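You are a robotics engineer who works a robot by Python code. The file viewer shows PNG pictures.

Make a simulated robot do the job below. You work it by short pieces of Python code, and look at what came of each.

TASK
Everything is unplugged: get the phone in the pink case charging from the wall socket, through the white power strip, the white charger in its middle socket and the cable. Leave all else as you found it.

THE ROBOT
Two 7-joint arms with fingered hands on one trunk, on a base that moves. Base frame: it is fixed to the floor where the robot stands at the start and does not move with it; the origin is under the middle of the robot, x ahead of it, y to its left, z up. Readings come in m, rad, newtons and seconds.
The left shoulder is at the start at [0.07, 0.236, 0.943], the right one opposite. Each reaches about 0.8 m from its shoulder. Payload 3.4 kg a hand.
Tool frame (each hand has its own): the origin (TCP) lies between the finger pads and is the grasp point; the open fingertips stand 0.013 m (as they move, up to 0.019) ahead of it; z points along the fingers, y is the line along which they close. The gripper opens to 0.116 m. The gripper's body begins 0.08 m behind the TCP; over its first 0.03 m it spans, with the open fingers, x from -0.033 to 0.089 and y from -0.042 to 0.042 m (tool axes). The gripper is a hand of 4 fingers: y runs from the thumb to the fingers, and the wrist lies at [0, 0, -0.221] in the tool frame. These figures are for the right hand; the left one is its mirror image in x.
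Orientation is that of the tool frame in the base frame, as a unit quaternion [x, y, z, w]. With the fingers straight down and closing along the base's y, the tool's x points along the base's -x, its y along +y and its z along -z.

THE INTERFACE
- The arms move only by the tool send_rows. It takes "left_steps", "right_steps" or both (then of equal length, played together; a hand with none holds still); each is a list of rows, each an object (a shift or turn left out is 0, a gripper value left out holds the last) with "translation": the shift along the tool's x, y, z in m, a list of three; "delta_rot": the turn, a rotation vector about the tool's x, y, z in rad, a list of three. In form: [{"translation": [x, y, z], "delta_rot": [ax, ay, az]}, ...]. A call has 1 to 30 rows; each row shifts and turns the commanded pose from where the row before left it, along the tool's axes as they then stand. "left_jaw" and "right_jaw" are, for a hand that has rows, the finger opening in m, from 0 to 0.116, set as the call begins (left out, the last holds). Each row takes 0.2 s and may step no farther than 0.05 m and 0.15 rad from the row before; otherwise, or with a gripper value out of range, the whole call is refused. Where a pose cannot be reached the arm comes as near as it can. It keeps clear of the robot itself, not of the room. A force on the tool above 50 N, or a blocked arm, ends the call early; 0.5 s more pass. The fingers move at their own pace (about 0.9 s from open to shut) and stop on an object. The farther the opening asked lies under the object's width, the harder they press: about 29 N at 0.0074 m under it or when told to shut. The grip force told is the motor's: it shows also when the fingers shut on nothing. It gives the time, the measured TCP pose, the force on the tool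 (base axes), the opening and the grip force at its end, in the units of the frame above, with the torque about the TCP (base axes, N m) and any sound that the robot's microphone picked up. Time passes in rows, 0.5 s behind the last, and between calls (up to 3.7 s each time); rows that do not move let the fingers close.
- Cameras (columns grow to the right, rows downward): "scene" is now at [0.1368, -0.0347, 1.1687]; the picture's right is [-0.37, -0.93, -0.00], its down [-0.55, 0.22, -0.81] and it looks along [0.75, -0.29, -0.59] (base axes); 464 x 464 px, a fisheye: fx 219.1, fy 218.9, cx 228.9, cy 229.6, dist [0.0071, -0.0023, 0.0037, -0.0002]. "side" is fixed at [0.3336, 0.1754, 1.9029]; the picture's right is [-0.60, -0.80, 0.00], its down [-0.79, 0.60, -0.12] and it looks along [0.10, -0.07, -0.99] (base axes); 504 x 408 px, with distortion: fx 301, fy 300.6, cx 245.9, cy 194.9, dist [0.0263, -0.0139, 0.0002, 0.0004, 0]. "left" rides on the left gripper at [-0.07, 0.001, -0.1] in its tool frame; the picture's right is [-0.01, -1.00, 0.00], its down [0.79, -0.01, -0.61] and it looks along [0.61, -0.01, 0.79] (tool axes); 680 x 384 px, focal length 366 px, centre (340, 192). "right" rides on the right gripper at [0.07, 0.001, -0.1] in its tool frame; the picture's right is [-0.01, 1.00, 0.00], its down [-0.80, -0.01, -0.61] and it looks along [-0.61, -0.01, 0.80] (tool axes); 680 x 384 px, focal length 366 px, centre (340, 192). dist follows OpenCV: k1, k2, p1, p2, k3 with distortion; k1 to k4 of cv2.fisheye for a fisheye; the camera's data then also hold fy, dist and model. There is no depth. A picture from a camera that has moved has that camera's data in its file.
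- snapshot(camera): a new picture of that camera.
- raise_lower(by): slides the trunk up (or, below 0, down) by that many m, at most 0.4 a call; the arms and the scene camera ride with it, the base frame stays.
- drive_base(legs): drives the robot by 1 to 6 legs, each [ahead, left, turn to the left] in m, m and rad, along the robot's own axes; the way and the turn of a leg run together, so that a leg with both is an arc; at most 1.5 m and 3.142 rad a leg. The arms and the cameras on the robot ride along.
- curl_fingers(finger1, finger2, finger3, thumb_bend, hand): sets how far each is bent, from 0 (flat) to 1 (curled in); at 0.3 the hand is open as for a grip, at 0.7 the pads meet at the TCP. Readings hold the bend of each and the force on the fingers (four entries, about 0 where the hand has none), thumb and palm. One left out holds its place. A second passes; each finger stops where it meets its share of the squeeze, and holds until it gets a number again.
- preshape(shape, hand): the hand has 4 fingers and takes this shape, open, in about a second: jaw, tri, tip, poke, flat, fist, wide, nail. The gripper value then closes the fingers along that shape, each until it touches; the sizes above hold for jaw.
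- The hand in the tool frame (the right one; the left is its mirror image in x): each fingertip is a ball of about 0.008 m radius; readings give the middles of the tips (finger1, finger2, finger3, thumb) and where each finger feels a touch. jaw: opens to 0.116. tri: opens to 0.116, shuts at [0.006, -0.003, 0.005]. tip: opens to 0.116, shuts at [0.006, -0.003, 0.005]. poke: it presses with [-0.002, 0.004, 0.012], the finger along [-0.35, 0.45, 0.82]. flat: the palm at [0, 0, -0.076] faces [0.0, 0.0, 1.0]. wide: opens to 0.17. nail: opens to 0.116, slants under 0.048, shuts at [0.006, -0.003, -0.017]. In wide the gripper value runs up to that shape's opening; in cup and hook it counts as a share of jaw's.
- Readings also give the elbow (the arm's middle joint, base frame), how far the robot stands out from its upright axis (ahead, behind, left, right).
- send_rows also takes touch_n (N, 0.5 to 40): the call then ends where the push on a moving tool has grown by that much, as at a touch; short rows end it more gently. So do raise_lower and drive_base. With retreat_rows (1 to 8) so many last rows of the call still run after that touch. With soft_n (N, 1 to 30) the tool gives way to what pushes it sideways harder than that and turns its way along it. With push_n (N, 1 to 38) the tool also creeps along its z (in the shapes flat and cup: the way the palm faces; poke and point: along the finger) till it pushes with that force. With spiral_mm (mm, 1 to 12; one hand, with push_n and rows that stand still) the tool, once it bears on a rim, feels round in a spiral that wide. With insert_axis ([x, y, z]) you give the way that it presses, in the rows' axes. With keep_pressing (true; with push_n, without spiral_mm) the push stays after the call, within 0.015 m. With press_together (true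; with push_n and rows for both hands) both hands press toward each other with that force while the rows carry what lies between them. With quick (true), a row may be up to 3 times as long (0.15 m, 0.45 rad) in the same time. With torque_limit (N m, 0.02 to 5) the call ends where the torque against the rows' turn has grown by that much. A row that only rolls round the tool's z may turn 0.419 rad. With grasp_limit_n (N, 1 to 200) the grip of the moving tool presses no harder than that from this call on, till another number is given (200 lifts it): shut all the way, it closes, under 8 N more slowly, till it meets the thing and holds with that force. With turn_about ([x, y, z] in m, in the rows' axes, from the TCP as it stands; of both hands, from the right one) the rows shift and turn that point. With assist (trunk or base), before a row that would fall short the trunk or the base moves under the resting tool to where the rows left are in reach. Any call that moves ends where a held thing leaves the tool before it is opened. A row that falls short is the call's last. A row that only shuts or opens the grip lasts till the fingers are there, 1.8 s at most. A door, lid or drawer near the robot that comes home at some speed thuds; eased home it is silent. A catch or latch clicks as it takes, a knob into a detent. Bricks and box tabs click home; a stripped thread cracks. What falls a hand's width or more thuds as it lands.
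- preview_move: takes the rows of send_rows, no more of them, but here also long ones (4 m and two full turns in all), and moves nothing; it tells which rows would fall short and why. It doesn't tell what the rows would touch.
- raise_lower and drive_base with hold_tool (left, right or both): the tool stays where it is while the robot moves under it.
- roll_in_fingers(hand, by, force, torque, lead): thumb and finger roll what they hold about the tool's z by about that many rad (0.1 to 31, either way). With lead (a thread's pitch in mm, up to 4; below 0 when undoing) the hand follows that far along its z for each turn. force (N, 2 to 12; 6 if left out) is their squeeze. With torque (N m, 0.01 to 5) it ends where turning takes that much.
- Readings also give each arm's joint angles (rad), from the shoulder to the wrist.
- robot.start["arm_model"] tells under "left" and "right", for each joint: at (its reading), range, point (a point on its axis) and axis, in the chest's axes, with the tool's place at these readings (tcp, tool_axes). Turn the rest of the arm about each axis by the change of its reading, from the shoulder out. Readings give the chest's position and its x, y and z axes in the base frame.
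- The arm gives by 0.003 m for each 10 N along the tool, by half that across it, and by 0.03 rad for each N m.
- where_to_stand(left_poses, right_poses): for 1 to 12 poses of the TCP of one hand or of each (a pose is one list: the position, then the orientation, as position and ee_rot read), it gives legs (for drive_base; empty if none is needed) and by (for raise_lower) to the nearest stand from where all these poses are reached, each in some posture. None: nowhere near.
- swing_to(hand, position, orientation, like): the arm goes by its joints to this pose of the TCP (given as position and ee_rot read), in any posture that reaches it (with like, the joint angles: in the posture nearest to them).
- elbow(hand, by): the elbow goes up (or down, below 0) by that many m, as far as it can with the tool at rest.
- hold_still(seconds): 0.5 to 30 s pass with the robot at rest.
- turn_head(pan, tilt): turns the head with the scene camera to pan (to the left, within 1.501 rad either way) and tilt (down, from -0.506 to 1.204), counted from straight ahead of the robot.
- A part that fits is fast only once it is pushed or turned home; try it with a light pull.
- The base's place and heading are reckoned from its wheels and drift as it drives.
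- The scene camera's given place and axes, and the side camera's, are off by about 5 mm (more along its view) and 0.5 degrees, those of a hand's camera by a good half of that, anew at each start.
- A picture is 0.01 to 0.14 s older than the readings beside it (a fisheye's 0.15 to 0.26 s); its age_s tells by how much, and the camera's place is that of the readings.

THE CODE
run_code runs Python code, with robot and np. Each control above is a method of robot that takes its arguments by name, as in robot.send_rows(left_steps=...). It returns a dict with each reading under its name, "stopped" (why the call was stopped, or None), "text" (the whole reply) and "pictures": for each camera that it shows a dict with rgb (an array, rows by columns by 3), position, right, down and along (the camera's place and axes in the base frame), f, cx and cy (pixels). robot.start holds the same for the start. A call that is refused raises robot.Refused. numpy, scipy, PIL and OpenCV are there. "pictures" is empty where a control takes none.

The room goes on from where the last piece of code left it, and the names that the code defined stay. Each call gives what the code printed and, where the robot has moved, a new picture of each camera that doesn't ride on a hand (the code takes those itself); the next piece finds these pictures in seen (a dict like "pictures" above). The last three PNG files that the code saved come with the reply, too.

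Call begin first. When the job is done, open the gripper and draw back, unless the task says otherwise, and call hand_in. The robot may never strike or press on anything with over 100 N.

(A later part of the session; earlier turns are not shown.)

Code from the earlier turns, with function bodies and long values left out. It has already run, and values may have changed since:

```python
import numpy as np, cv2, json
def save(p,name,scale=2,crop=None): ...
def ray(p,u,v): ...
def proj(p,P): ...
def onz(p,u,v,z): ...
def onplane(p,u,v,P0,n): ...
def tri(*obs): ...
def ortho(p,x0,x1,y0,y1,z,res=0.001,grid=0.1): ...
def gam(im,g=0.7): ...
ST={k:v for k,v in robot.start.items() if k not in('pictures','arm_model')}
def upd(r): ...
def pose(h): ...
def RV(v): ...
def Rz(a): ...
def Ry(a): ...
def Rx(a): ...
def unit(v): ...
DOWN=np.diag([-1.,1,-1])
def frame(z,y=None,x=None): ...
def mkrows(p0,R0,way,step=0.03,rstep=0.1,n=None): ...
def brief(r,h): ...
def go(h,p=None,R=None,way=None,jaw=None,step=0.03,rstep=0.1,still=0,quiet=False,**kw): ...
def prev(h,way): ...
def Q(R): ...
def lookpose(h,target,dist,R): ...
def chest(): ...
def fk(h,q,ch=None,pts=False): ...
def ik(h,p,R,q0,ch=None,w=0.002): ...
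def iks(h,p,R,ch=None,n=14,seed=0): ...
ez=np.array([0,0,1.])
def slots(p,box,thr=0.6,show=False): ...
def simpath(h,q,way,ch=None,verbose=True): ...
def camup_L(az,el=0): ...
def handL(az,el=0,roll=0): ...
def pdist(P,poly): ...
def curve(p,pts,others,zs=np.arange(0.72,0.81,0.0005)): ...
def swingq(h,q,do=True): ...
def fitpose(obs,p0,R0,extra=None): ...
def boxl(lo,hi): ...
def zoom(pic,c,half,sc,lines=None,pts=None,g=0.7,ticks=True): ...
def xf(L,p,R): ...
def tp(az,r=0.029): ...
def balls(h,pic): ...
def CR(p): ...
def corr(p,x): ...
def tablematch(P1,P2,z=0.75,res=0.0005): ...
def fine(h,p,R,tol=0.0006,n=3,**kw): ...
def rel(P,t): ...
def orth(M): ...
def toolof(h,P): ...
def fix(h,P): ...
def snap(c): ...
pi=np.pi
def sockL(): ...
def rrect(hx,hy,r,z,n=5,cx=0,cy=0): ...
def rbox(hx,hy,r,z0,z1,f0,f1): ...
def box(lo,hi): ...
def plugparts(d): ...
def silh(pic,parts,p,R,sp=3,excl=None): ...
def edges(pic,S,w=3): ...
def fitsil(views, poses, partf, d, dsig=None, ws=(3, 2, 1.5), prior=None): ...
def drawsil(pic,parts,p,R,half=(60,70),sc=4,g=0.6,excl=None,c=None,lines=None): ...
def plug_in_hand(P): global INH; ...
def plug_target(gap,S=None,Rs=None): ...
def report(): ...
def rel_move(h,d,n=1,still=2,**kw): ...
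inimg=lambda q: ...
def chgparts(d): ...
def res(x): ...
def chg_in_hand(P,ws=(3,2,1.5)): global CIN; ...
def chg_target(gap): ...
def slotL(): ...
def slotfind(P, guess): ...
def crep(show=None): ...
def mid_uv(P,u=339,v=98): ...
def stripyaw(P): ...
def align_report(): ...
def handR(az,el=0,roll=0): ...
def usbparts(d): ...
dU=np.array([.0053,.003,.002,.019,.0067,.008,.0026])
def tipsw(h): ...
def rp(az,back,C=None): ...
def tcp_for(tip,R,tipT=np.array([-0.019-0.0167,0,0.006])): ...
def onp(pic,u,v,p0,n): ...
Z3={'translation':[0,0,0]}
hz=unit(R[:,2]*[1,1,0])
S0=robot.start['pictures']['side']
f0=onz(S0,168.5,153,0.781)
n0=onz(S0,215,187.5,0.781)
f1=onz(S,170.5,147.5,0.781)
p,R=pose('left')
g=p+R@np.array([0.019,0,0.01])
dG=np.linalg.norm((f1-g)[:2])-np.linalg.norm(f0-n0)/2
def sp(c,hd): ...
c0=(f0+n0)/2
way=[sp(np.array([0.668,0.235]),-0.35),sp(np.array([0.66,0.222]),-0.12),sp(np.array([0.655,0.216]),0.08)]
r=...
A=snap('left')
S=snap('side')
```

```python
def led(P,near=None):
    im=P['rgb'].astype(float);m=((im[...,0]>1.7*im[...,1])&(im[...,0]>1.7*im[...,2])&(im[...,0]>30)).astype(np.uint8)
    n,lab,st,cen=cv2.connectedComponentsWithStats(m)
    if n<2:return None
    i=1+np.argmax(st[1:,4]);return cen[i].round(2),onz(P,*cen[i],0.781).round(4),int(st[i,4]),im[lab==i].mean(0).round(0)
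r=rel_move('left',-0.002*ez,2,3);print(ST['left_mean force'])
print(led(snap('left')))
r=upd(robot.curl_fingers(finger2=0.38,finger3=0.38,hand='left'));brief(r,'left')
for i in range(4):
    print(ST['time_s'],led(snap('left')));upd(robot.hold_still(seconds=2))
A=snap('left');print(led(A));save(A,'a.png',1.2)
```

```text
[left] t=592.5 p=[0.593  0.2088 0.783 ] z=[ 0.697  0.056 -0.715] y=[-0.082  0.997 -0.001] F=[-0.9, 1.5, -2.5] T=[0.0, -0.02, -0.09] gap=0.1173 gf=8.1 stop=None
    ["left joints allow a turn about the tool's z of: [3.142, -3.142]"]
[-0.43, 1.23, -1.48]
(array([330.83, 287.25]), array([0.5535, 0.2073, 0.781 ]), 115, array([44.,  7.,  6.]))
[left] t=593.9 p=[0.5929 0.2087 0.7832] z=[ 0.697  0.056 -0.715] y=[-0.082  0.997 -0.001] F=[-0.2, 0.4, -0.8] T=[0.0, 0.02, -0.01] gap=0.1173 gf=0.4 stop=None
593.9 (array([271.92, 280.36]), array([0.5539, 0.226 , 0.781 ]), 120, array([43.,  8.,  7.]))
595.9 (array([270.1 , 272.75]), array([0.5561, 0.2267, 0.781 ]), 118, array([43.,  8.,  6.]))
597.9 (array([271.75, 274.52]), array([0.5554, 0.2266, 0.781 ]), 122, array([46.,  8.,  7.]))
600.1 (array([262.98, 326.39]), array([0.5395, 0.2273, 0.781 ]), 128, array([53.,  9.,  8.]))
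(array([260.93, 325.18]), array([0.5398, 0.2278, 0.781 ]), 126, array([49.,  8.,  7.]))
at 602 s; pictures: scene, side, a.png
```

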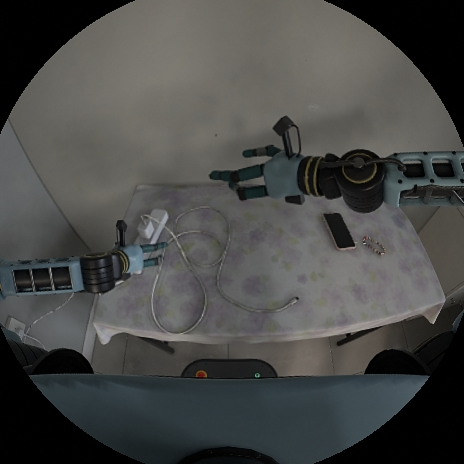

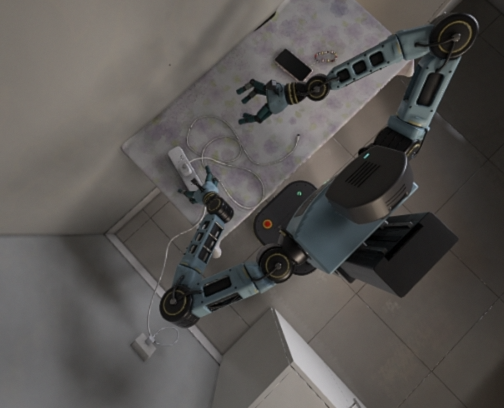

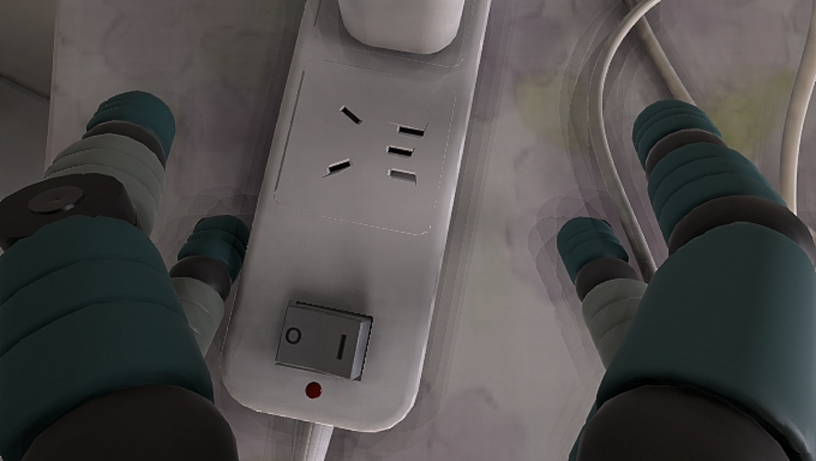

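```python
Rv=handR(2.0,-0.0)
Pv=np.array([0.73,0.18,0.93])
Rv=handR(2.15,0.1)
prev('right',[(Pv,Rv)])
Rv=handR(2.0,0.05)
rr=prev('right',[(Pv,Rv)])
if 'every row' in rr['text']:
    r=go('right',Pv,Rv,still=2)
B=snap('right');save(B,'b.png',1.5)
uv=proj(B,np.array([[0.22,0.756,0.62]]))[0];print(uv)
save(zoom(B,uv+[0,10],(80,60),7,g=0.7),'c.png',1)
print(led(snap('left')),ST['left_force'])
```

```text
5 right hand would fall short: row 4, 5 (row 4: joint 7 at its end (1 is at the shoulder); short by 0.006 m and 0.035 rad; no clear posture reaches the last pose from here; it does with the base 0.2 m ahead and 0.0 to the left; with assist the robot looks for a place from which the rows are in reach)
right fingertips at the last pose, as now bent (base frame): [[0.758, 0.204, 0.949], [0.743, 0.199, 0.911], [0.706, 0.174, 0.911], [0.681, 0.154, 0.949]]
4 right hand would fall short: row 4 (row 4: joint 7 at its end (1 is at the shoulder); short by 0.048 m and 0.209 rad; no clear posture reaches the last pose from here; it does with the base 0.1 m ahead and 0.0 to the left and the trunk moved by -0.15; it does with the tool turned by [-0.017, 0.017, -0.524] rad about the base axes; with assist the robot looks for a place from which the rows are in reach)
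right fingertips at the last pose, as now bent (base frame): [[0.76, 0.2, 0.949], [0.746, 0.195, 0.911], [0.706, 0.177, 0.911], [0.677, 0.163, 0.949]]
[-69.4126  97.0232]
(array([260.94, 325.17]), array([0.5398, 0.2278, 0.781 ]), 128, array([51.,  9.,  8.])) [-0.3, 0.3, 0.1]
at 602 s; pictures: scene, side, b.png, c.png
```

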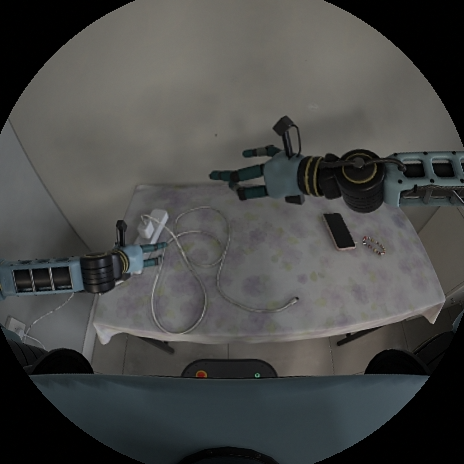

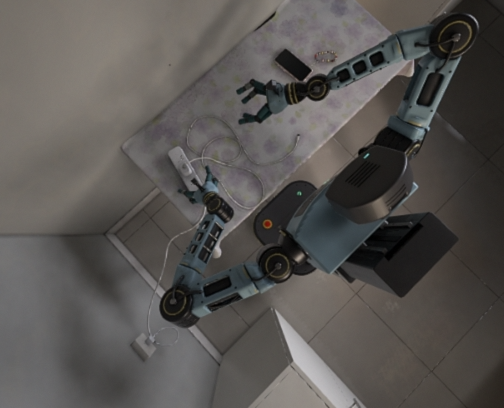

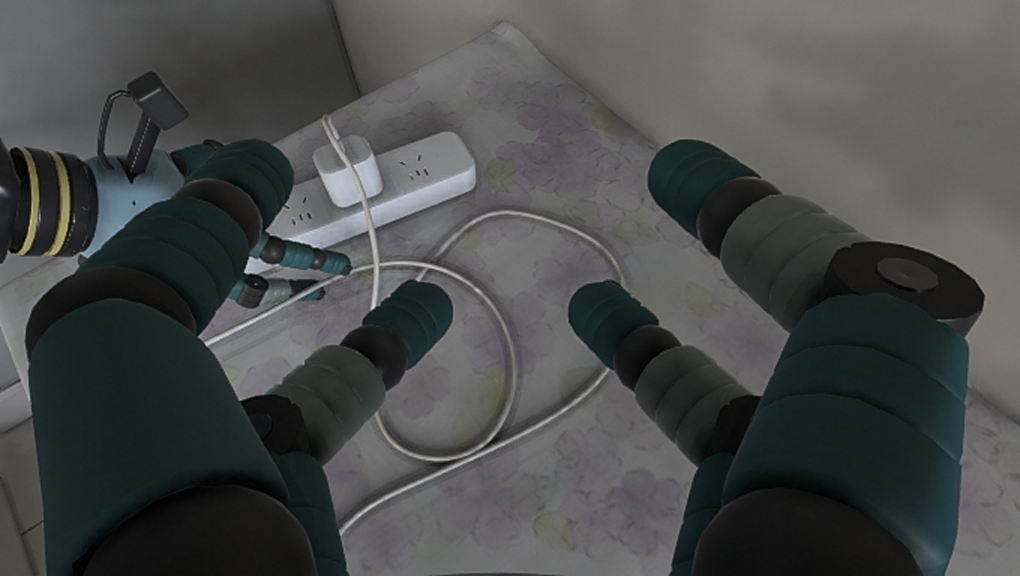

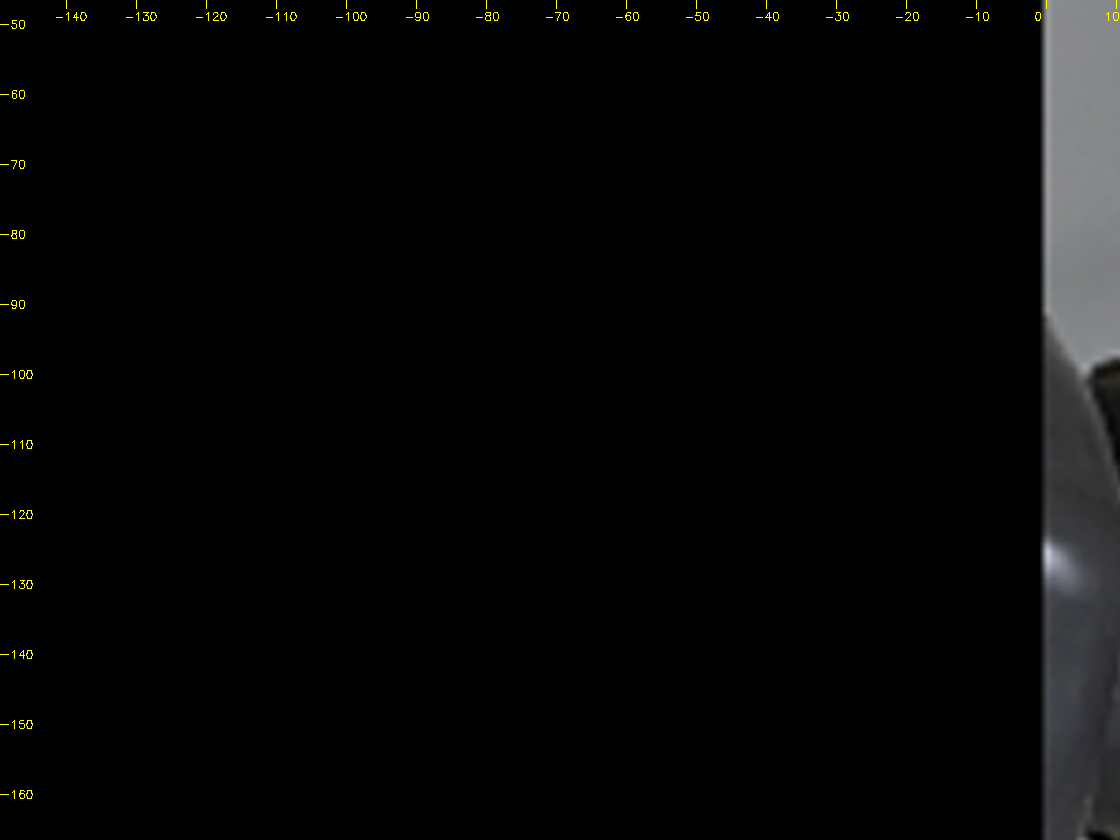

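```python
print(ST['right_joint angles'])
for Pv,Rv in [(np.array([0.70,0.04,0.94]),handR(1.85,0.0)),(np.array([0.70,-0.02,0.95]),handR(1.7,-0.05)),(np.array([0.68,-0.05,0.96]),handR(1.5,-0.1))]:
    rr=prev('right',[(Pv,Rv)])
    if 'every row' in rr['text']:
        r=go('right',Pv,Rv,still=2);break
B=snap('right');save(B,'b.png',1.5)
uv=proj(B,np.array([[0.22,0.756,0.62]]))[0];print(uv)
r=upd(robot.turn_head(pan=1.3,tilt=0.6));C=snap('scene');uv2=proj(C,np.array([[0.22,0.756,0.62]]))[0]
save(np.hstack([zoom(B,uv+[0,10],(60,60),6,g=0.7),zoom(C,uv2+[20,0],(60,60),6,g=0.7)]),'c.png',1)
print(led(snap('left')),ST['left_force'])
```

```text
[2.669, 0.75, -2.525, 2.367, 0.087, -0.223, -2.606]
4 every row is in reach
right fingertips at the last pose, as now bent (base frame): [[0.733, 0.056, 0.957], [0.719, 0.051, 0.919], [0.677, 0.039, 0.919], [0.646, 0.031, 0.957]]
[right] t=604.8 p=[0.6987 0.0412 0.9388] z=[-0.279  0.96  -0.003] y=[0.96  0.279 0.004] F=[-0.1, 0.5, 0.2] T=[-0.03, -0.01, 0.01] gap=0.0766 gf=0.1 stop=None
    ["right joints allow a turn about the tool's z of: [6.283, 0.0]"]
[241.3601  97.9961]
(array([256.16, 329.44]), array([0.5383, 0.2297, 0.781 ]), 122, array([46.,  7.,  6.])) [-0.7, 1.9, 0.0]
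at 607 s; pictures: scene, side, b.png, c.png
```

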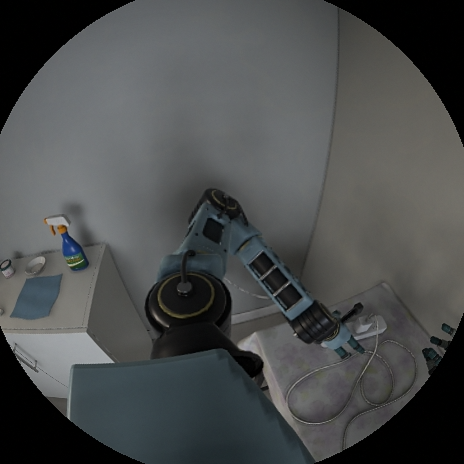

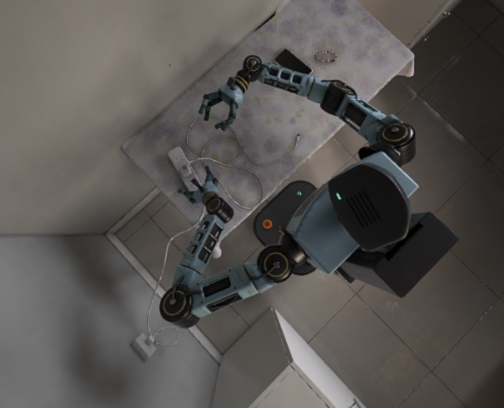

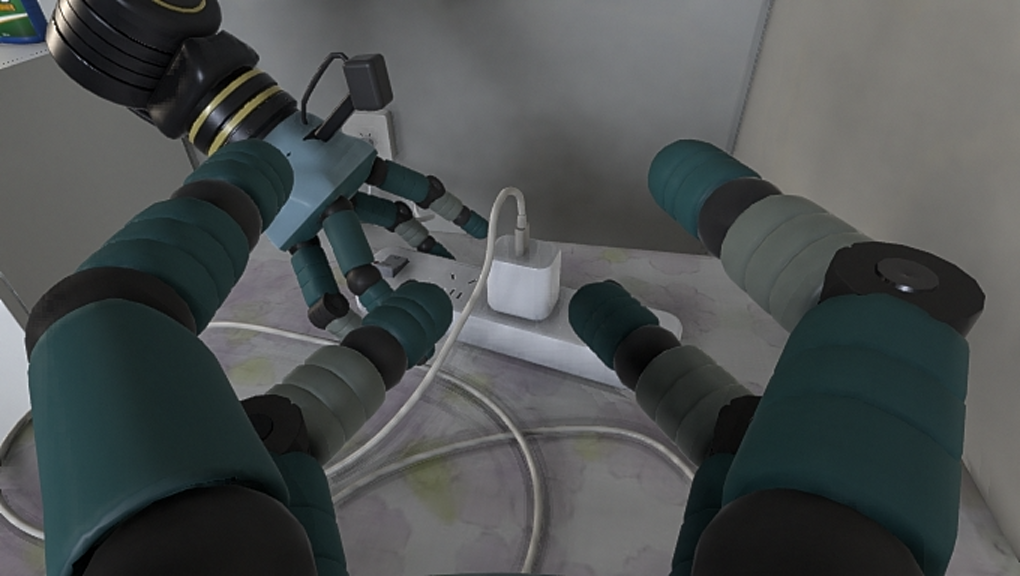

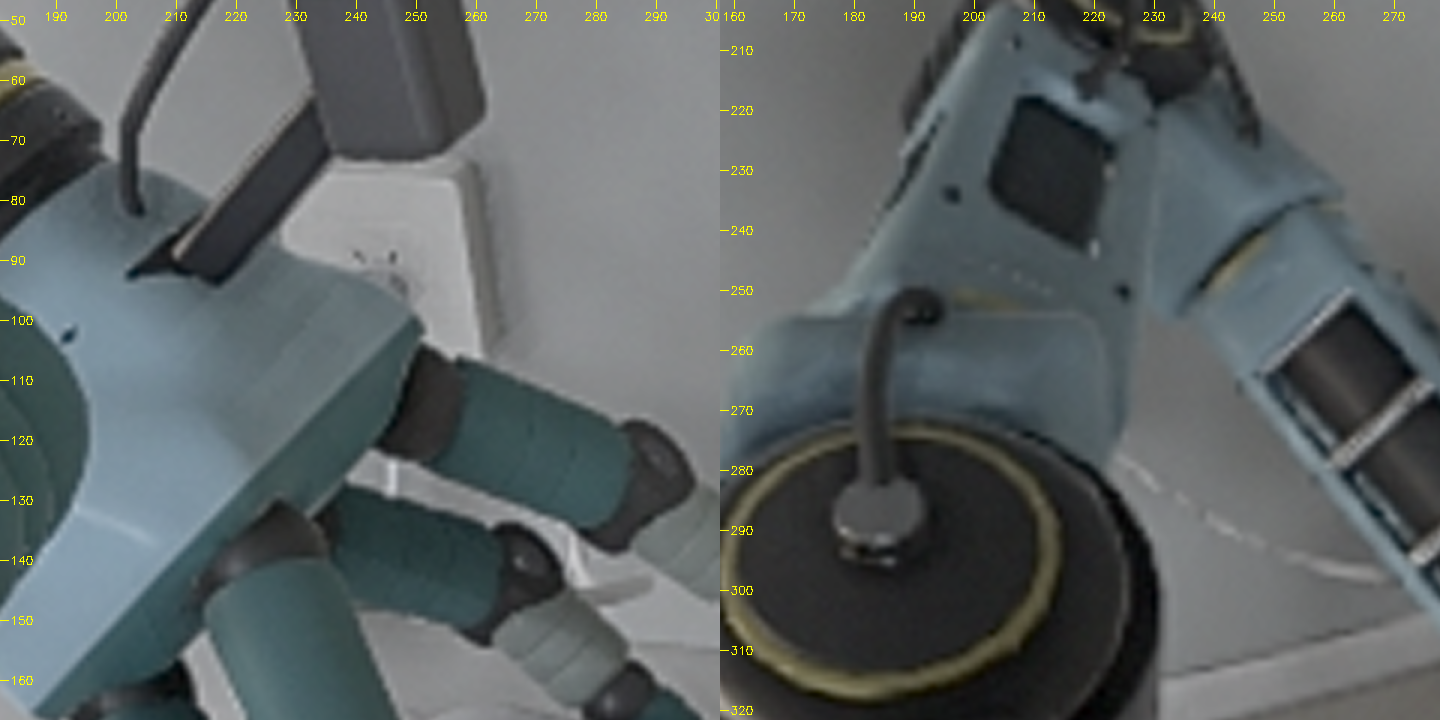

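```python
ims=[];ims2=[]
for i in range(8):
    upd(robot.hold_still(seconds=0.5))
    B=snap('right');A=snap('left');print(ST['time_s'],ST['left_mean force'],ST['left_finger forces'],led(A)[:2])
    ims.append(zoom(B,(345,175),(40,60),4,g=0.7,ticks=False))
save(np.vstack([np.hstack(ims[:4]),np.hstack(ims[4:])]),'a.png',1)
```

```text
607.2 [0.41, 1.59, -0.56] [0.0, 0.8, 0.0, 0.1, 0.0, 0.1] (array([258.12, 328.82]), array([0.539, 0.229, 0.781]))
607.7 [0.17, 1.11, -0.05] [0.1, 1.7, 0.0, 0.0, 0.1, 0.0] (array([259.99, 329.28]), array([0.5378, 0.2289, 0.781 ]))
608.5 [-0.36, 0.45, -0.1] [0.0, 0.1, 0.0, 0.1, 0.0, 0.0] (array([258.21, 328.8 ]), array([0.5392, 0.2297, 0.781 ]))
609.0 [-0.22, -0.11, 0.44] [0.0, 0.2, 0.0, 0.0, 0.0, 0.0] (array([259.03, 328.93]), array([0.5392, 0.2296, 0.781 ]))
609.5 [-0.23, 0.28, 0.29] [0.1, 0.2, 0.1, 0.0, 0.0, 0.0] (array([259.53, 328.87]), array([0.5393, 0.2295, 0.781 ]))
610.0 [-0.17, 0.34, -0.18] [0.1, 0.2, 0.0, 0.0, 0.1, 0.0] (array([259.39, 328.65]), array([0.5393, 0.2296, 0.781 ]))
610.5 [-0.04, 0.13, -0.06] [0.1, 0.2, 0.0, 0.0, 0.0, 0.0] (array([259.54, 328.97]), array([0.5392, 0.2295, 0.781 ]))
611.0 [0.35, -0.12, 0.25] [0.1, 0.1, 0.0, 0.0, 0.0, 0.1] (array([259.46, 328.92]), array([0.5392, 0.2296, 0.781 ]))
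at 611 s; pictures: scene, side, a.png
```

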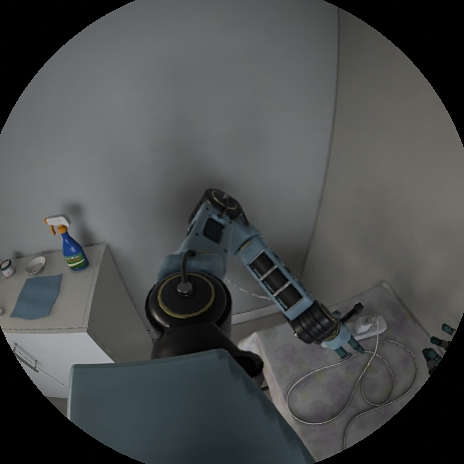

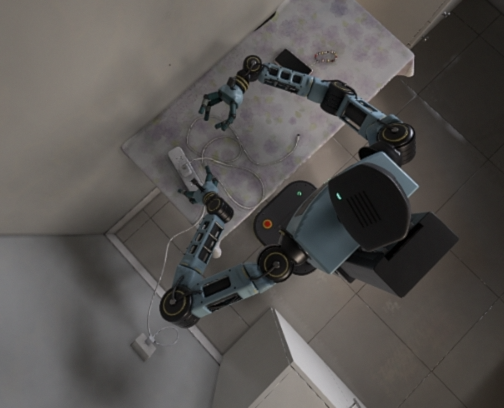

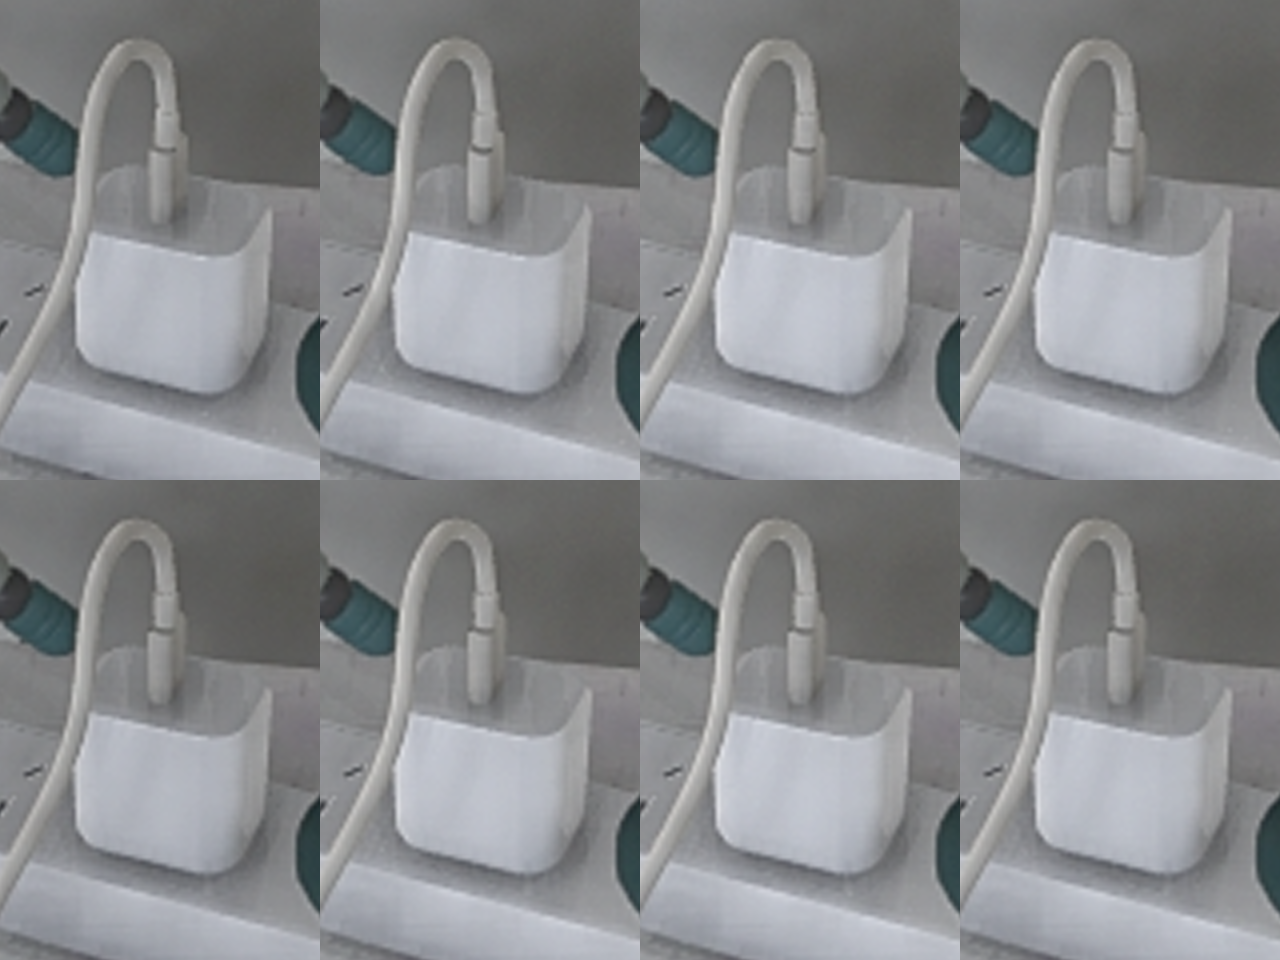

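```python
r=upd(robot.turn_head(pan=-0.3,tilt=0.9))
C=snap('scene');S=snap('side')
print(onz(S,298.5,135,0.755),onz(S,296.5,143,0.755))
print(ST['right_joint angles'],ST['chest position'])
for name,P,hd in [('pick',[0.50,-0.20,0.76],-0.95),('ins',[0.68,-0.385,0.76],0.19)]:
    for fl in (0,pi):
        R=Rz(hd+fl)@DOWN
        print(name,fl);print(iks('right',np.array(P),R))
```

```text
[ 0.5113 -0.216   0.755 ] [ 0.4905 -0.1898  0.755 ]
[0.915, 0.291, -0.826, 1.126, -0.836, 1.199, -3.019] [0.1815, -0.0816, 1.0755]
pick 0
0.12 [ 1.01  0.98 -1.4   2.39 -1.99  1.59 -2.27] elbow [ 0.45 -0.5   0.99]
0.02 [-0.97  2.55  0.61  2.39 -1.63  0.82 -2.07] elbow [ 0.5  -0.42  1.19]
0.02 [-0.97  2.55  0.61  2.39  1.51 -0.82  1.07] elbow [ 0.5  -0.42  1.19]
0.02 [ 0.33  0.72 -0.72  2.39  0.84 -1.99  0.61] elbow [ 0.38 -0.46  0.88]
[(np.float64(0.12281180240841882), array([ 1.015 ,  0.9812, -1.3985,  2.3905, -1.9927,  1.5876, -2.2711]), array([ 0.45  , -0.5006,  0.988 ])), (np.float64(0.020025790310820746), array([-0.9724,  2.5456,  0.6082,  2.3905, -1.6331,  0.8205, -2.0737]), array([ 0.4977, -0.4226,  1.1897])), (np.float64(0.020015602758975515), array([-0.9722,  2.5456,  0.6082,  2.3907,  1.5084, -0.8206,  1.0681]), array([ 0.4977, -0.4226,  1.1897])), (np.float64(0.020000431444202382), array([ 0.3276,  0.716 , -0.723 ,  2.3907,  0.8384, -1.9871,  0.6074]), array([ 0.3842, -0.4616,  0.8762]))]
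pick 3.141592653589793
0.12 [ 1.29  0.99 -1.67  2.39 -1.92  1.46  0.92] elbow [ 0.47 -0.5   1.03]
0.12 [ 0.8   0.95 -1.19  2.39  1.08 -1.69 -2.32] elbow [ 0.44 -0.5   0.96]
0.04 [-0.99  2.52  0.63  2.39 -1.64  0.84  1.07] elbow [ 0.5  -0.43  1.18]
0.02 [ 2.18  0.58 -2.55  2.39 -1.62  0.8   1.07] elbow [ 0.5  -0.42  1.19]
[(np.float64(0.12219109975069742), array([ 1.2917,  0.9867, -1.672 ,  2.3911, -1.9219,  1.4572,  0.9242]), array([ 0.4653, -0.4996,  1.0256])), (np.float64(0.12196862124903918), array([ 0.7993,  0.9461, -1.186 ,  2.3913,  1.0838, -1.6933, -2.3222]), array([ 0.4354, -0.497 ,  0.9576])), (np.float64(0.04126374537094968), array([-0.991 ,  2.5244,  0.6262,  2.391 , -1.6447,  0.8447,  1.0666]), array([ 0.4978, -0.4273,  1.1845])), (np.float64(0.020007119957160757), array([ 2.1825,  0.58  , -2.5456,  2.3912, -1.6249,  0.8031,  1.0701]), array([ 0.4976, -0.4191,  1.1933]))]
ins 0
0.43 [ 0.77  1.12 -0.86  1.71  1.25 -1.57 -1.18] elbow [ 0.41 -0.53  0.99]
0.07 [-1.08  2.11  0.63  1.71 -1.37  1.05  2.  ] elbow [ 0.45 -0.52  1.13]
0.04 [ 0.38  0.66 -0.14  1.71 -2.41  1.97  1.7 ] elbow [ 0.4  -0.46  0.88]
0.02 [-1.13  2.08  0.7   1.71 -1.4   1.08  2.  ] elbow [ 0.44 -0.52  1.12]
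0.02 [ 2.08  1.02 -2.54  1.71 -1.35  1.03  1.99] elbow [ 0.45 -0.51  1.13]
0.02 [ 1.95 -0.38  2.35  1.71 -1.91 -0.93 -2.72] elbow [ 0.51 -0.2   1.15]
0.02 [-0.85  2.55  0.09  1.71 -0.77  0.67  1.73] elbow [ 0.48 -0.44  1.21]
0.02 [ 2.08 -0.23  2.55  1.71 -2.15 -0.77 -2.61] elbow [ 0.52 -0.23  1.19]
[(np.float64(0.4324642396316549), array([ 0.7702,  1.1165, -0.8644,  1.7086,  1.2497, -1.5747, -1.1765]), array([ 0.4119, -0.5297,  0.9893])), (np.float64(0.06923236926384724), array([-1.0827,  2.1075,  0.635 ,  1.7084, -1.3679,  1.0454,  1.997 ]), array([ 0.4472, -0.5154,  1.1287])), (np.float64(0.038052381906300115), array([ 0.3801,  0.6553, -0.1367,  1.7082, -2.4142,  1.9691,  1.7029]), array([ 0.4008, -0.4581,  0.8834])), (np.float64(0.022401047417441866), array([-1.1295,  2.0781,  0.7049,  1.7083, -1.4045,  1.079 ,  2.0041]), array([ 0.4446, -0.5195,  1.1206])), (np.float64(0.021264421179088), array([ 2.0835,  1.0164, -2.5444,  1.7085, -1.346 ,  1.0263,  1.992 ]), array([ 0.4488, -0.513 ,  1.1332])), (np.float64(0.020013102251586312), array([ 1.9539, -0.3814,  2.3535,  1.7087, -1.9092, -0.9319, -2.7183]), array([ 0.5145, -0.1965,  1.1548])), (np.float64(0.020001756485743538), array([-0.8452,  2.5456,  0.0853,  1.7083, -0.7693,  0.6718,  1.7291]), array([ 0.4806, -0.4362,  1.2062])), (np.float64(0.02000000520313039), array([ 2.0842, -0.2312,  2.5456,  1.7087, -2.1509, -0.7727, -2.614 ]), array([ 0.5154, -0.2325,  1.1878]))]
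ins 3.141592653589793
0.62 [ 1.25  1.2  -1.47  1.71 -1.71  1.39 -1.13] elbow [ 0.42 -0.54  1.04]
0.5 [ 0.91  1.16 -1.05  1.71 -1.83  1.51 -1.16] elbow [ 0.42 -0.53  1.01]
0.07 [-1.08  2.11  0.64  1.71  1.77 -1.05  2.  ] elbow [ 0.45 -0.52  1.13]
0.02 [-1.13  2.08  0.71  1.71 -1.41  1.08 -1.14] elbow [ 0.44 -0.52  1.12]
0.02 [ 1.95 -0.38  2.35  1.71  1.23  0.93 -2.72] elbow [ 0.51 -0.2   1.15]
0.02 [ 0.71 -0.38  0.79  1.71 -0.79 -1.94  0.64] elbow [ 0.45 -0.2   0.89]
0.02 [ 0.37  0.63 -0.11  1.71 -2.45  1.99 -1.46] elbow [ 0.4  -0.45  0.88]
0.02 [ 2.08 -0.23  2.55  1.71 -2.15 -0.77  0.53] elbow [ 0.52 -0.23  1.19]
0.02 [ 1.95 -0.38  2.35  1.71 -1.91 -0.93  0.42] elbow [ 0.51 -0.2   1.15]
[(np.float64(0.6161613492837945), array([ 1.2485,  1.2009, -1.4667,  1.7087, -1.712 ,  1.391 , -1.1336]), array([ 0.4221, -0.537 ,  1.0397])), (np.float64(0.4966228638845951), array([ 0.9125,  1.1592, -1.0508,  1.7086, -1.8276,  1.5105, -1.158 ]), array([ 0.4151, -0.5338,  1.0069])), (np.float64(0.06746098649262922), array([-1.0845,  2.1052,  0.6381,  1.7091,  1.7713, -1.0474,  1.9974]), array([ 0.4469, -0.5158,  1.1282])), (np.float64(0.020630910220048815), array([-1.1313,  2.0762,  0.7077,  1.7087, -1.4064,  1.0805, -1.1374]), array([ 0.4443, -0.5198,  1.1202])), (np.float64(0.02002232170560181), array([ 1.9536, -0.3814,  2.3528,  1.7092,  1.2331,  0.9321, -2.7193]), array([ 0.5146, -0.1965,  1.1547])), (np.float64(0.020011349965743275), array([ 0.7148, -0.3814,  0.7888,  1.7088, -0.7875, -1.9367,  0.6418]), array([ 0.4515, -0.2043,  0.8917])), (np.float64(0.020001740036564852), array([ 0.3748,  0.6254, -0.1096,  1.7086, -2.45  ,  1.9871, -1.4618]), array([ 0.4008, -0.452 ,  0.8788])), (np.float64(0.020000799643708156), array([ 2.0844, -0.2308,  2.5456,  1.709 , -2.151 , -0.7725,  0.5271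]), array([ 0.5154, -0.2326,  1.1878])), (np.float64(0.020000000000000073), array([ 1.9537, -0.3814,  2.3529,  1.709 , -1.9086, -0.9321,  0.4224]), array([ 0.5146, -0.1965,  1.1547]))]
at 613 s; pictures: scene, side
```

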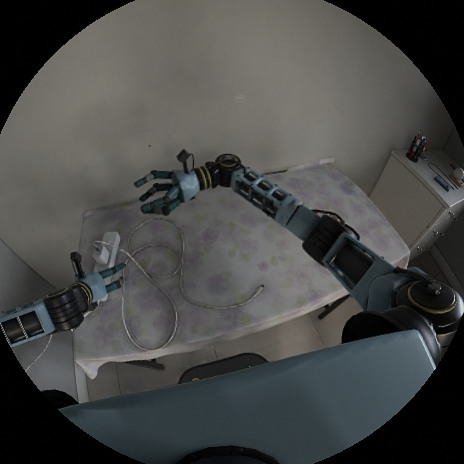

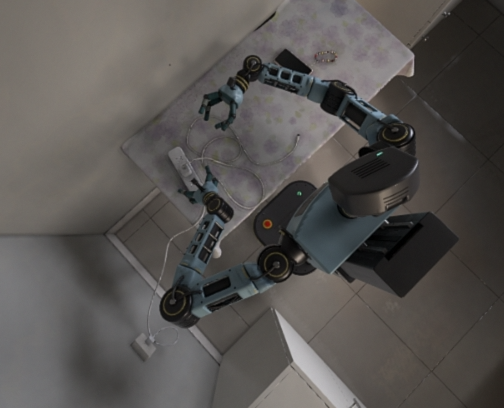

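```python
r=go('right',way=[(np.array([0.66,-0.12,0.97]),handR(1.3,-0.3))],step=0.03)
r=upd(robot.preshape(shape='nail',hand='right'));print(ST['right_fingertips'],ST['right_finger_gap'],ST['right_bend'])
ims=[]
for j in (0.03,0.02,0.01):
    r=upd(robot.send_rows(right_steps=[Z3]*5,right_jaw=j));print(j,ST['right_fingertips'],ST['right_finger_gap'],ST['right_bend'])
B=snap('right');save(B,'b.png',1.5)
C=snap('scene');uv=proj(C,np.array([pose('right')[0]]))[0];save(zoom(C,uv,(50,40),8),'c.png',1)
print(led(snap('left')),ST['left_finger forces'])
```

```text
[right] t=615.9 p=[ 0.6587 -0.1198  0.969 ] z=[ 0.256  0.921 -0.292] y=[ 0.963 -0.269 -0.004] F=[0.5, 0.8, 0.4] T=[0.0, -0.03, 0.02] gap=0.0766 gf=0.2 stop=None
    ["right joints allow a turn about the tool's z of: [6.283, -0.698]"]
[[0.0189, 0.0645, 0.0054], [-0.0187, 0.0628, 0.0052], [-0.0197, -0.0632, 0.0056], [0.0191, -0.066, 0.0044]] 0.1158 [0.31, 0.32, 0.32, 0.27]
0.03 [[0.0186, 0.0226, -0.0173], [-0.0189, 0.0228, -0.0183], [-0.0189, -0.0235, -0.0169], [0.0189, -0.0229, -0.0174]] 0.0304 [0.63, 0.63, 0.64, 0.48]
0.02 [[0.0191, 0.0177, -0.0184], [-0.0188, 0.0176, -0.0179], [-0.0187, -0.0179, -0.0181], [0.0189, -0.0176, -0.0168]] 0.0197 [0.68, 0.68, 0.69, 0.48]
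0.01 [[0.0195, 0.0125, -0.0175], [-0.0195, 0.013, -0.0179], [-0.0191, -0.0133, -0.0173], [0.0189, -0.013, -0.0171]] 0.0097 [0.72, 0.72, 0.72, 0.48]
(array([260.75, 330.06]), array([0.539 , 0.2286, 0.781 ]), 123, array([45.,  7.,  6.])) [0.0, 0.2, 0.1, 0.1, 0.0, 0.0]
at 623 s; pictures: scene, side, b.png, c.png
```

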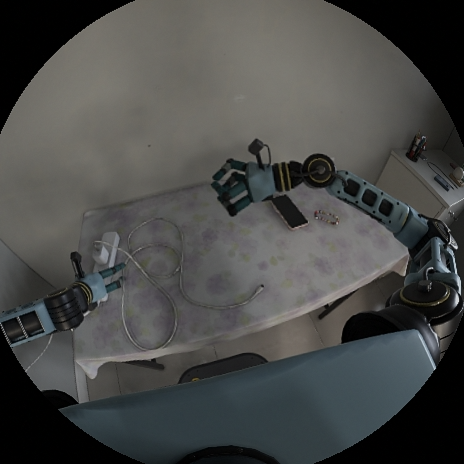

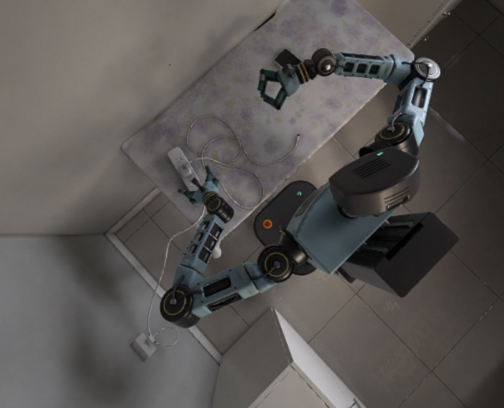

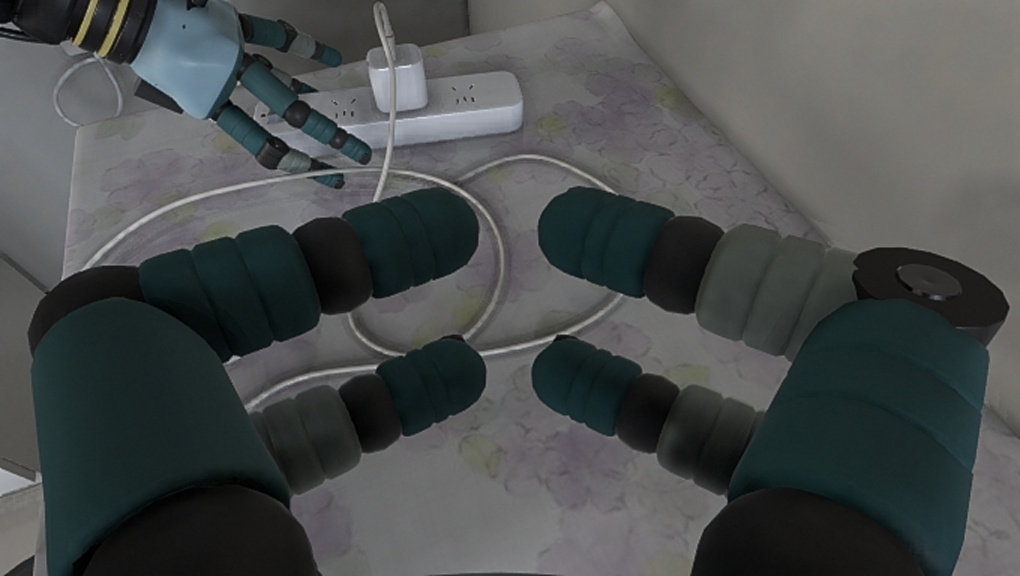

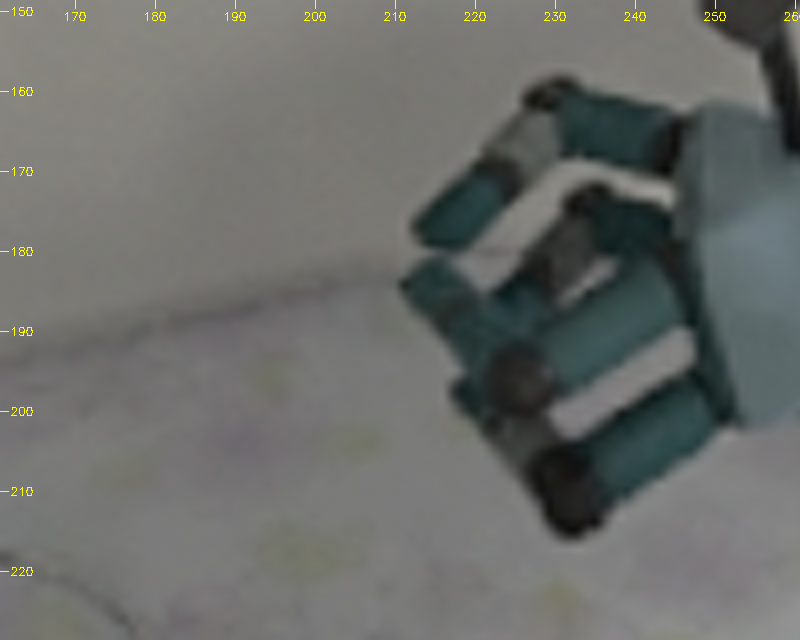

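```python
q0=np.array(ST['right_joint angles']);print(q0)
Rp=Rz(-0.6)@DOWN
q1,e=ik('right',np.array([0.56,-0.22,0.90]),Rp,np.array([0.8,0.95,-1.19,2.2,1.08,-1.6,0.5]));print(q1.round(2),e)
swingq('right',q1,do=False)
```

```text
[ 0.696  1.199 -0.74   2.136 -1.089  0.586 -2.325]
[ 1.13  0.92 -0.94  2.24  1.53 -1.94  0.38] 1.5168253573195367e-05
[ 0.656  -0.1194  0.9703] [ 0.26  0.92 -0.29] [0.08 0.28 0.96] [ 0.392  -0.5439  0.9988] [ 0.5995 -0.3236  1.0348]
[ 0.6931 -0.1082  1.0759] [0.43 0.89 0.12] [ 0.62 -0.39  0.68] [ 0.4045 -0.5363  0.9964] [ 0.5971 -0.3058  1.0485]
[ 0.7478 -0.1384  1.1147] [0.7  0.68 0.23] [ 0.71 -0.67 -0.19] [ 0.4175 -0.5281  0.9958] [ 0.5931 -0.2881  1.0627]
[ 0.7832 -0.1671  1.0745] [ 0.88  0.47 -0.01] [ 0.21 -0.42 -0.88] [ 0.4308 -0.5193  0.9971] [ 0.5875 -0.2705  1.0774]
[ 0.7613 -0.1767  0.9905] [ 0.82  0.35 -0.46] [-0.49  0.01 -0.87] [ 0.444  -0.51    1.0002] [ 0.5801 -0.2532  1.0923]
[ 0.6747 -0.1848  0.9183] [ 0.47  0.23 -0.85] [-0.86  0.34 -0.38] [ 0.457  -0.5001  1.0052] [ 0.571  -0.2363  1.107 ]
[ 0.56 -0.22  0.9 ] [ 0.  0. -1.] [-0.83  0.56 -0.  ] [ 0.4695 -0.4898  1.0121] [ 0.5601 -0.22    1.1214]
at 623 s; pictures: none, as the robot has not moved
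```

```python
r=upd(robot.send_rows(right_steps=[Z3]*2,right_jaw=0.03))
swingq('right',q1)
B=snap('right');save(B,'b.png',1.5)
print(led(snap('left')),ST['left_finger forces'])
```

```text
[right] t=627.5 p=[ 0.5604 -0.22    0.9001] z=[-0.001  0.003 -1.   ] y=[0.566 0.825 0.001] F=[0.2, 0.5, -0.6] T=[0.0, 0.0, -0.02] gap=0.03 gf=0.1 stop=None
[1.176, 0.932, -0.979, 2.251, 1.557, -1.92, 0.391] [0.471, -0.4954, 1.0186]
(array([261.05, 330.23]), array([0.539 , 0.2286, 0.781 ]), 126, array([46.,  8.,  7.])) [0.0, 0.1, 0.1, 0.0, 0.0, 0.0]
at 627 s; pictures: scene, side, b.png
```

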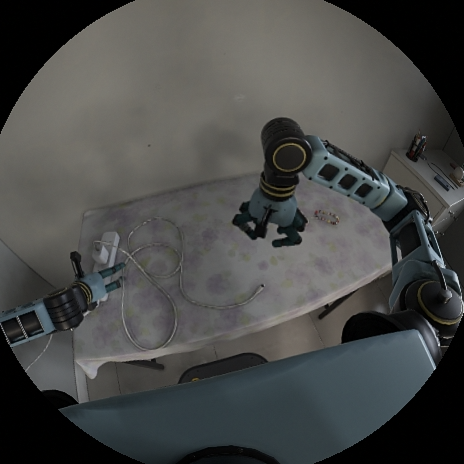

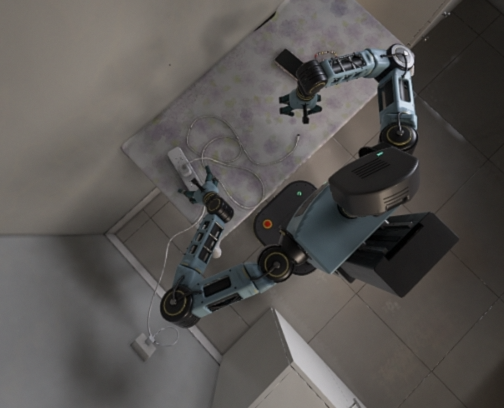

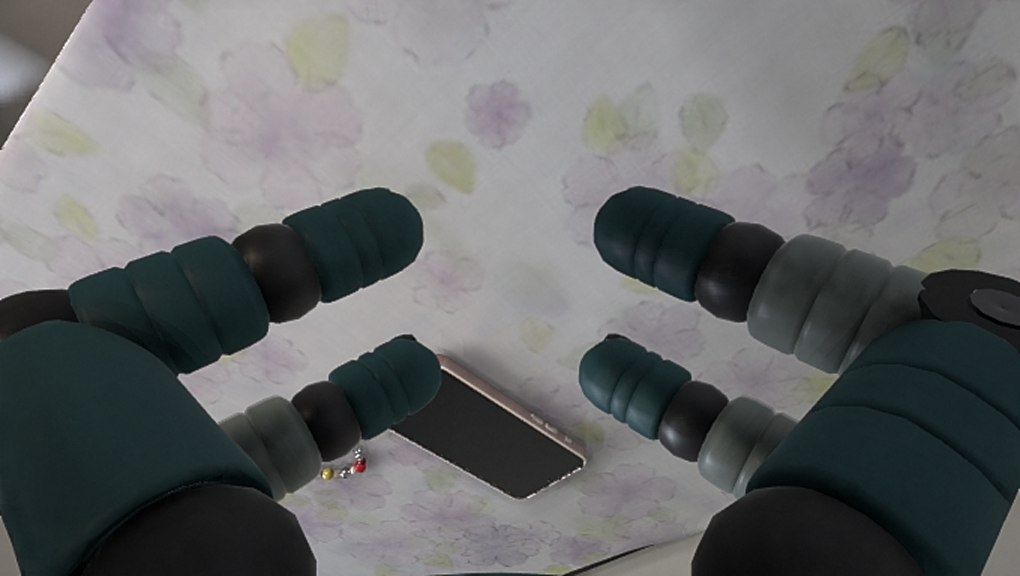

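```python
Rp=Rz(-0.93)@DOWN
Gp=np.array([0.502,-0.205,0.80]);nT=np.array([-0.019,0,-0.018])
P=Gp-Rp@nT
prev('right',[(P+0.05*ez,Rp),(P,Rp),(P-0.04*ez,Rp)])
r=go('right',way=[(P+0.05*ez,Rp),(P,Rp)],step=0.02,still=3);print(ST['right_joint angles'])
B=snap('right');save(B,'b.png',1.5);V1=B
```

```text
4 every row is in reach
right fingertips at the last pose, as now bent (base frame): [[0.496, -0.162, 0.758], [0.519, -0.192, 0.759], [0.482, -0.22, 0.759], [0.459, -0.189, 0.759]]
[right] t=629.9 p=[ 0.4887 -0.1903  0.7808] z=[ 0.002 -0.001 -1.   ] y=[0.803 0.596 0.001] F=[-0.6, 0.4, 0.6] T=[-0.02, -0.01, 0.02] gap=0.03 gf=0.0 stop=None
    ["right joints allow a turn about the tool's z of: [2.269, -4.014]"]
[1.028, 0.939, -1.347, 2.443, 1.194, -1.667, 0.925]
at 630 s; pictures: scene, side, b.png
```

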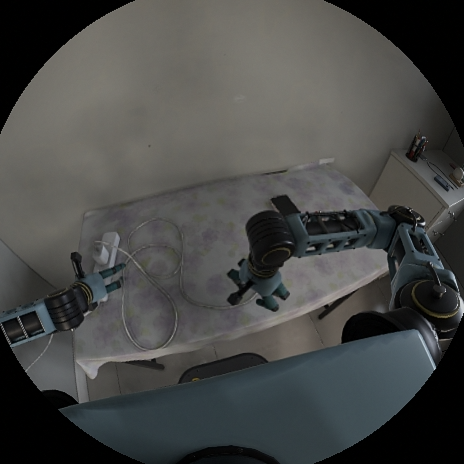

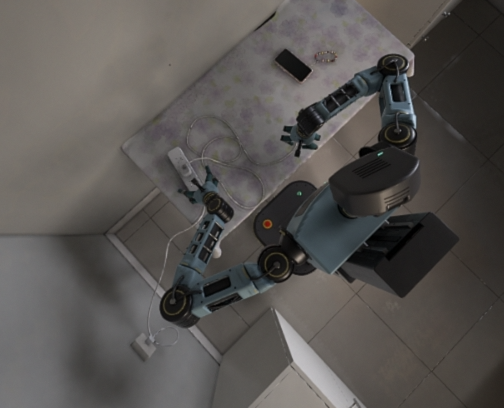

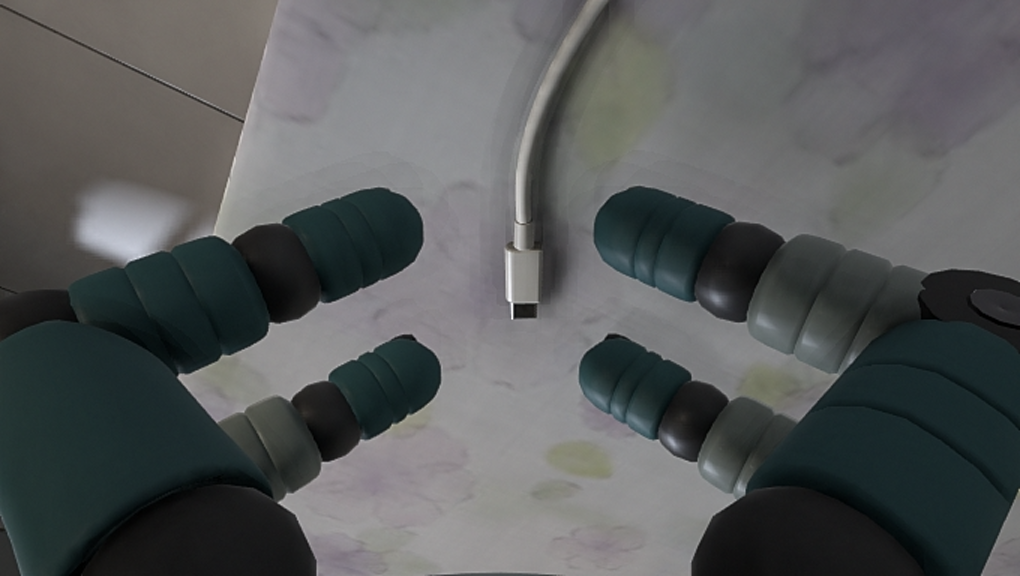

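```python
f=onz(B,524/1.5,301/1.5,0.7575);b=onz(B,523/1.5,248/1.5,0.7575);print(f,b,np.linalg.norm(f-b))
zu=unit(f-b);Ru=np.c_[np.cross(ez,zu),ez,zu];pu=f-0.003*ez
pr=lambda ps:[(ps[0][0][2]-0.7545)/0.0005,ps[0][1][2,0]/0.01,ps[0][1][2,2]/0.01]
ps,_=fitsil([(B,0,None)],[(pu,Ru)],usbparts,dU,ws=(2.5,1.5),prior=pr);pu,Ru=ps[0];hd=np.arctan2(Ru[1,2],Ru[0,2]);print(pu,hd)
im1=drawsil(B,usbparts(dU),pu,Ru,half=(40,50),sc=8)
Rp=Rz(hd)@DOWN
Gp=pu-0.0125*Ru[:,2];Gp[2]=0.7515+0.009+0.012
r=go('right',Gp-Rp@nT,Rp,step=0.01,still=3,jaw=0.022)
B=snap('right');V2=B
save(np.hstack([im1,drawsil(B,usbparts(dU),pu,Ru,half=(70,50),sc=8,c=(340,230))]),'a.png',1);print(ST['right_fingertips'])
```

```text
[ 0.5102 -0.2128  0.7575] [ 0.4989 -0.1983  0.7575] 0.018454453307843264
n [46] med 0.16
[ 0.5106 -0.2138  0.7545] -0.9394941692960749
[right] t=631.2 p=[ 0.4924 -0.1879  0.7525] z=[ 0.002 -0.001 -1.   ] y=[0.803 0.596 0.001] F=[-0.1, -0.1, 0.3] T=[-0.01, 0.02, 0.02] gap=0.022 gf=0.0 stop=None
    ["right joints allow a turn about the tool's z of: [2.269, -4.014]"]
[[0.0189, 0.0174, -0.0181], [-0.0185, 0.0188, -0.0184], [-0.0186, -0.0181, -0.0164], [0.0188, -0.0195, -0.0176]]
at 631 s; pictures: scene, side, a.png
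```

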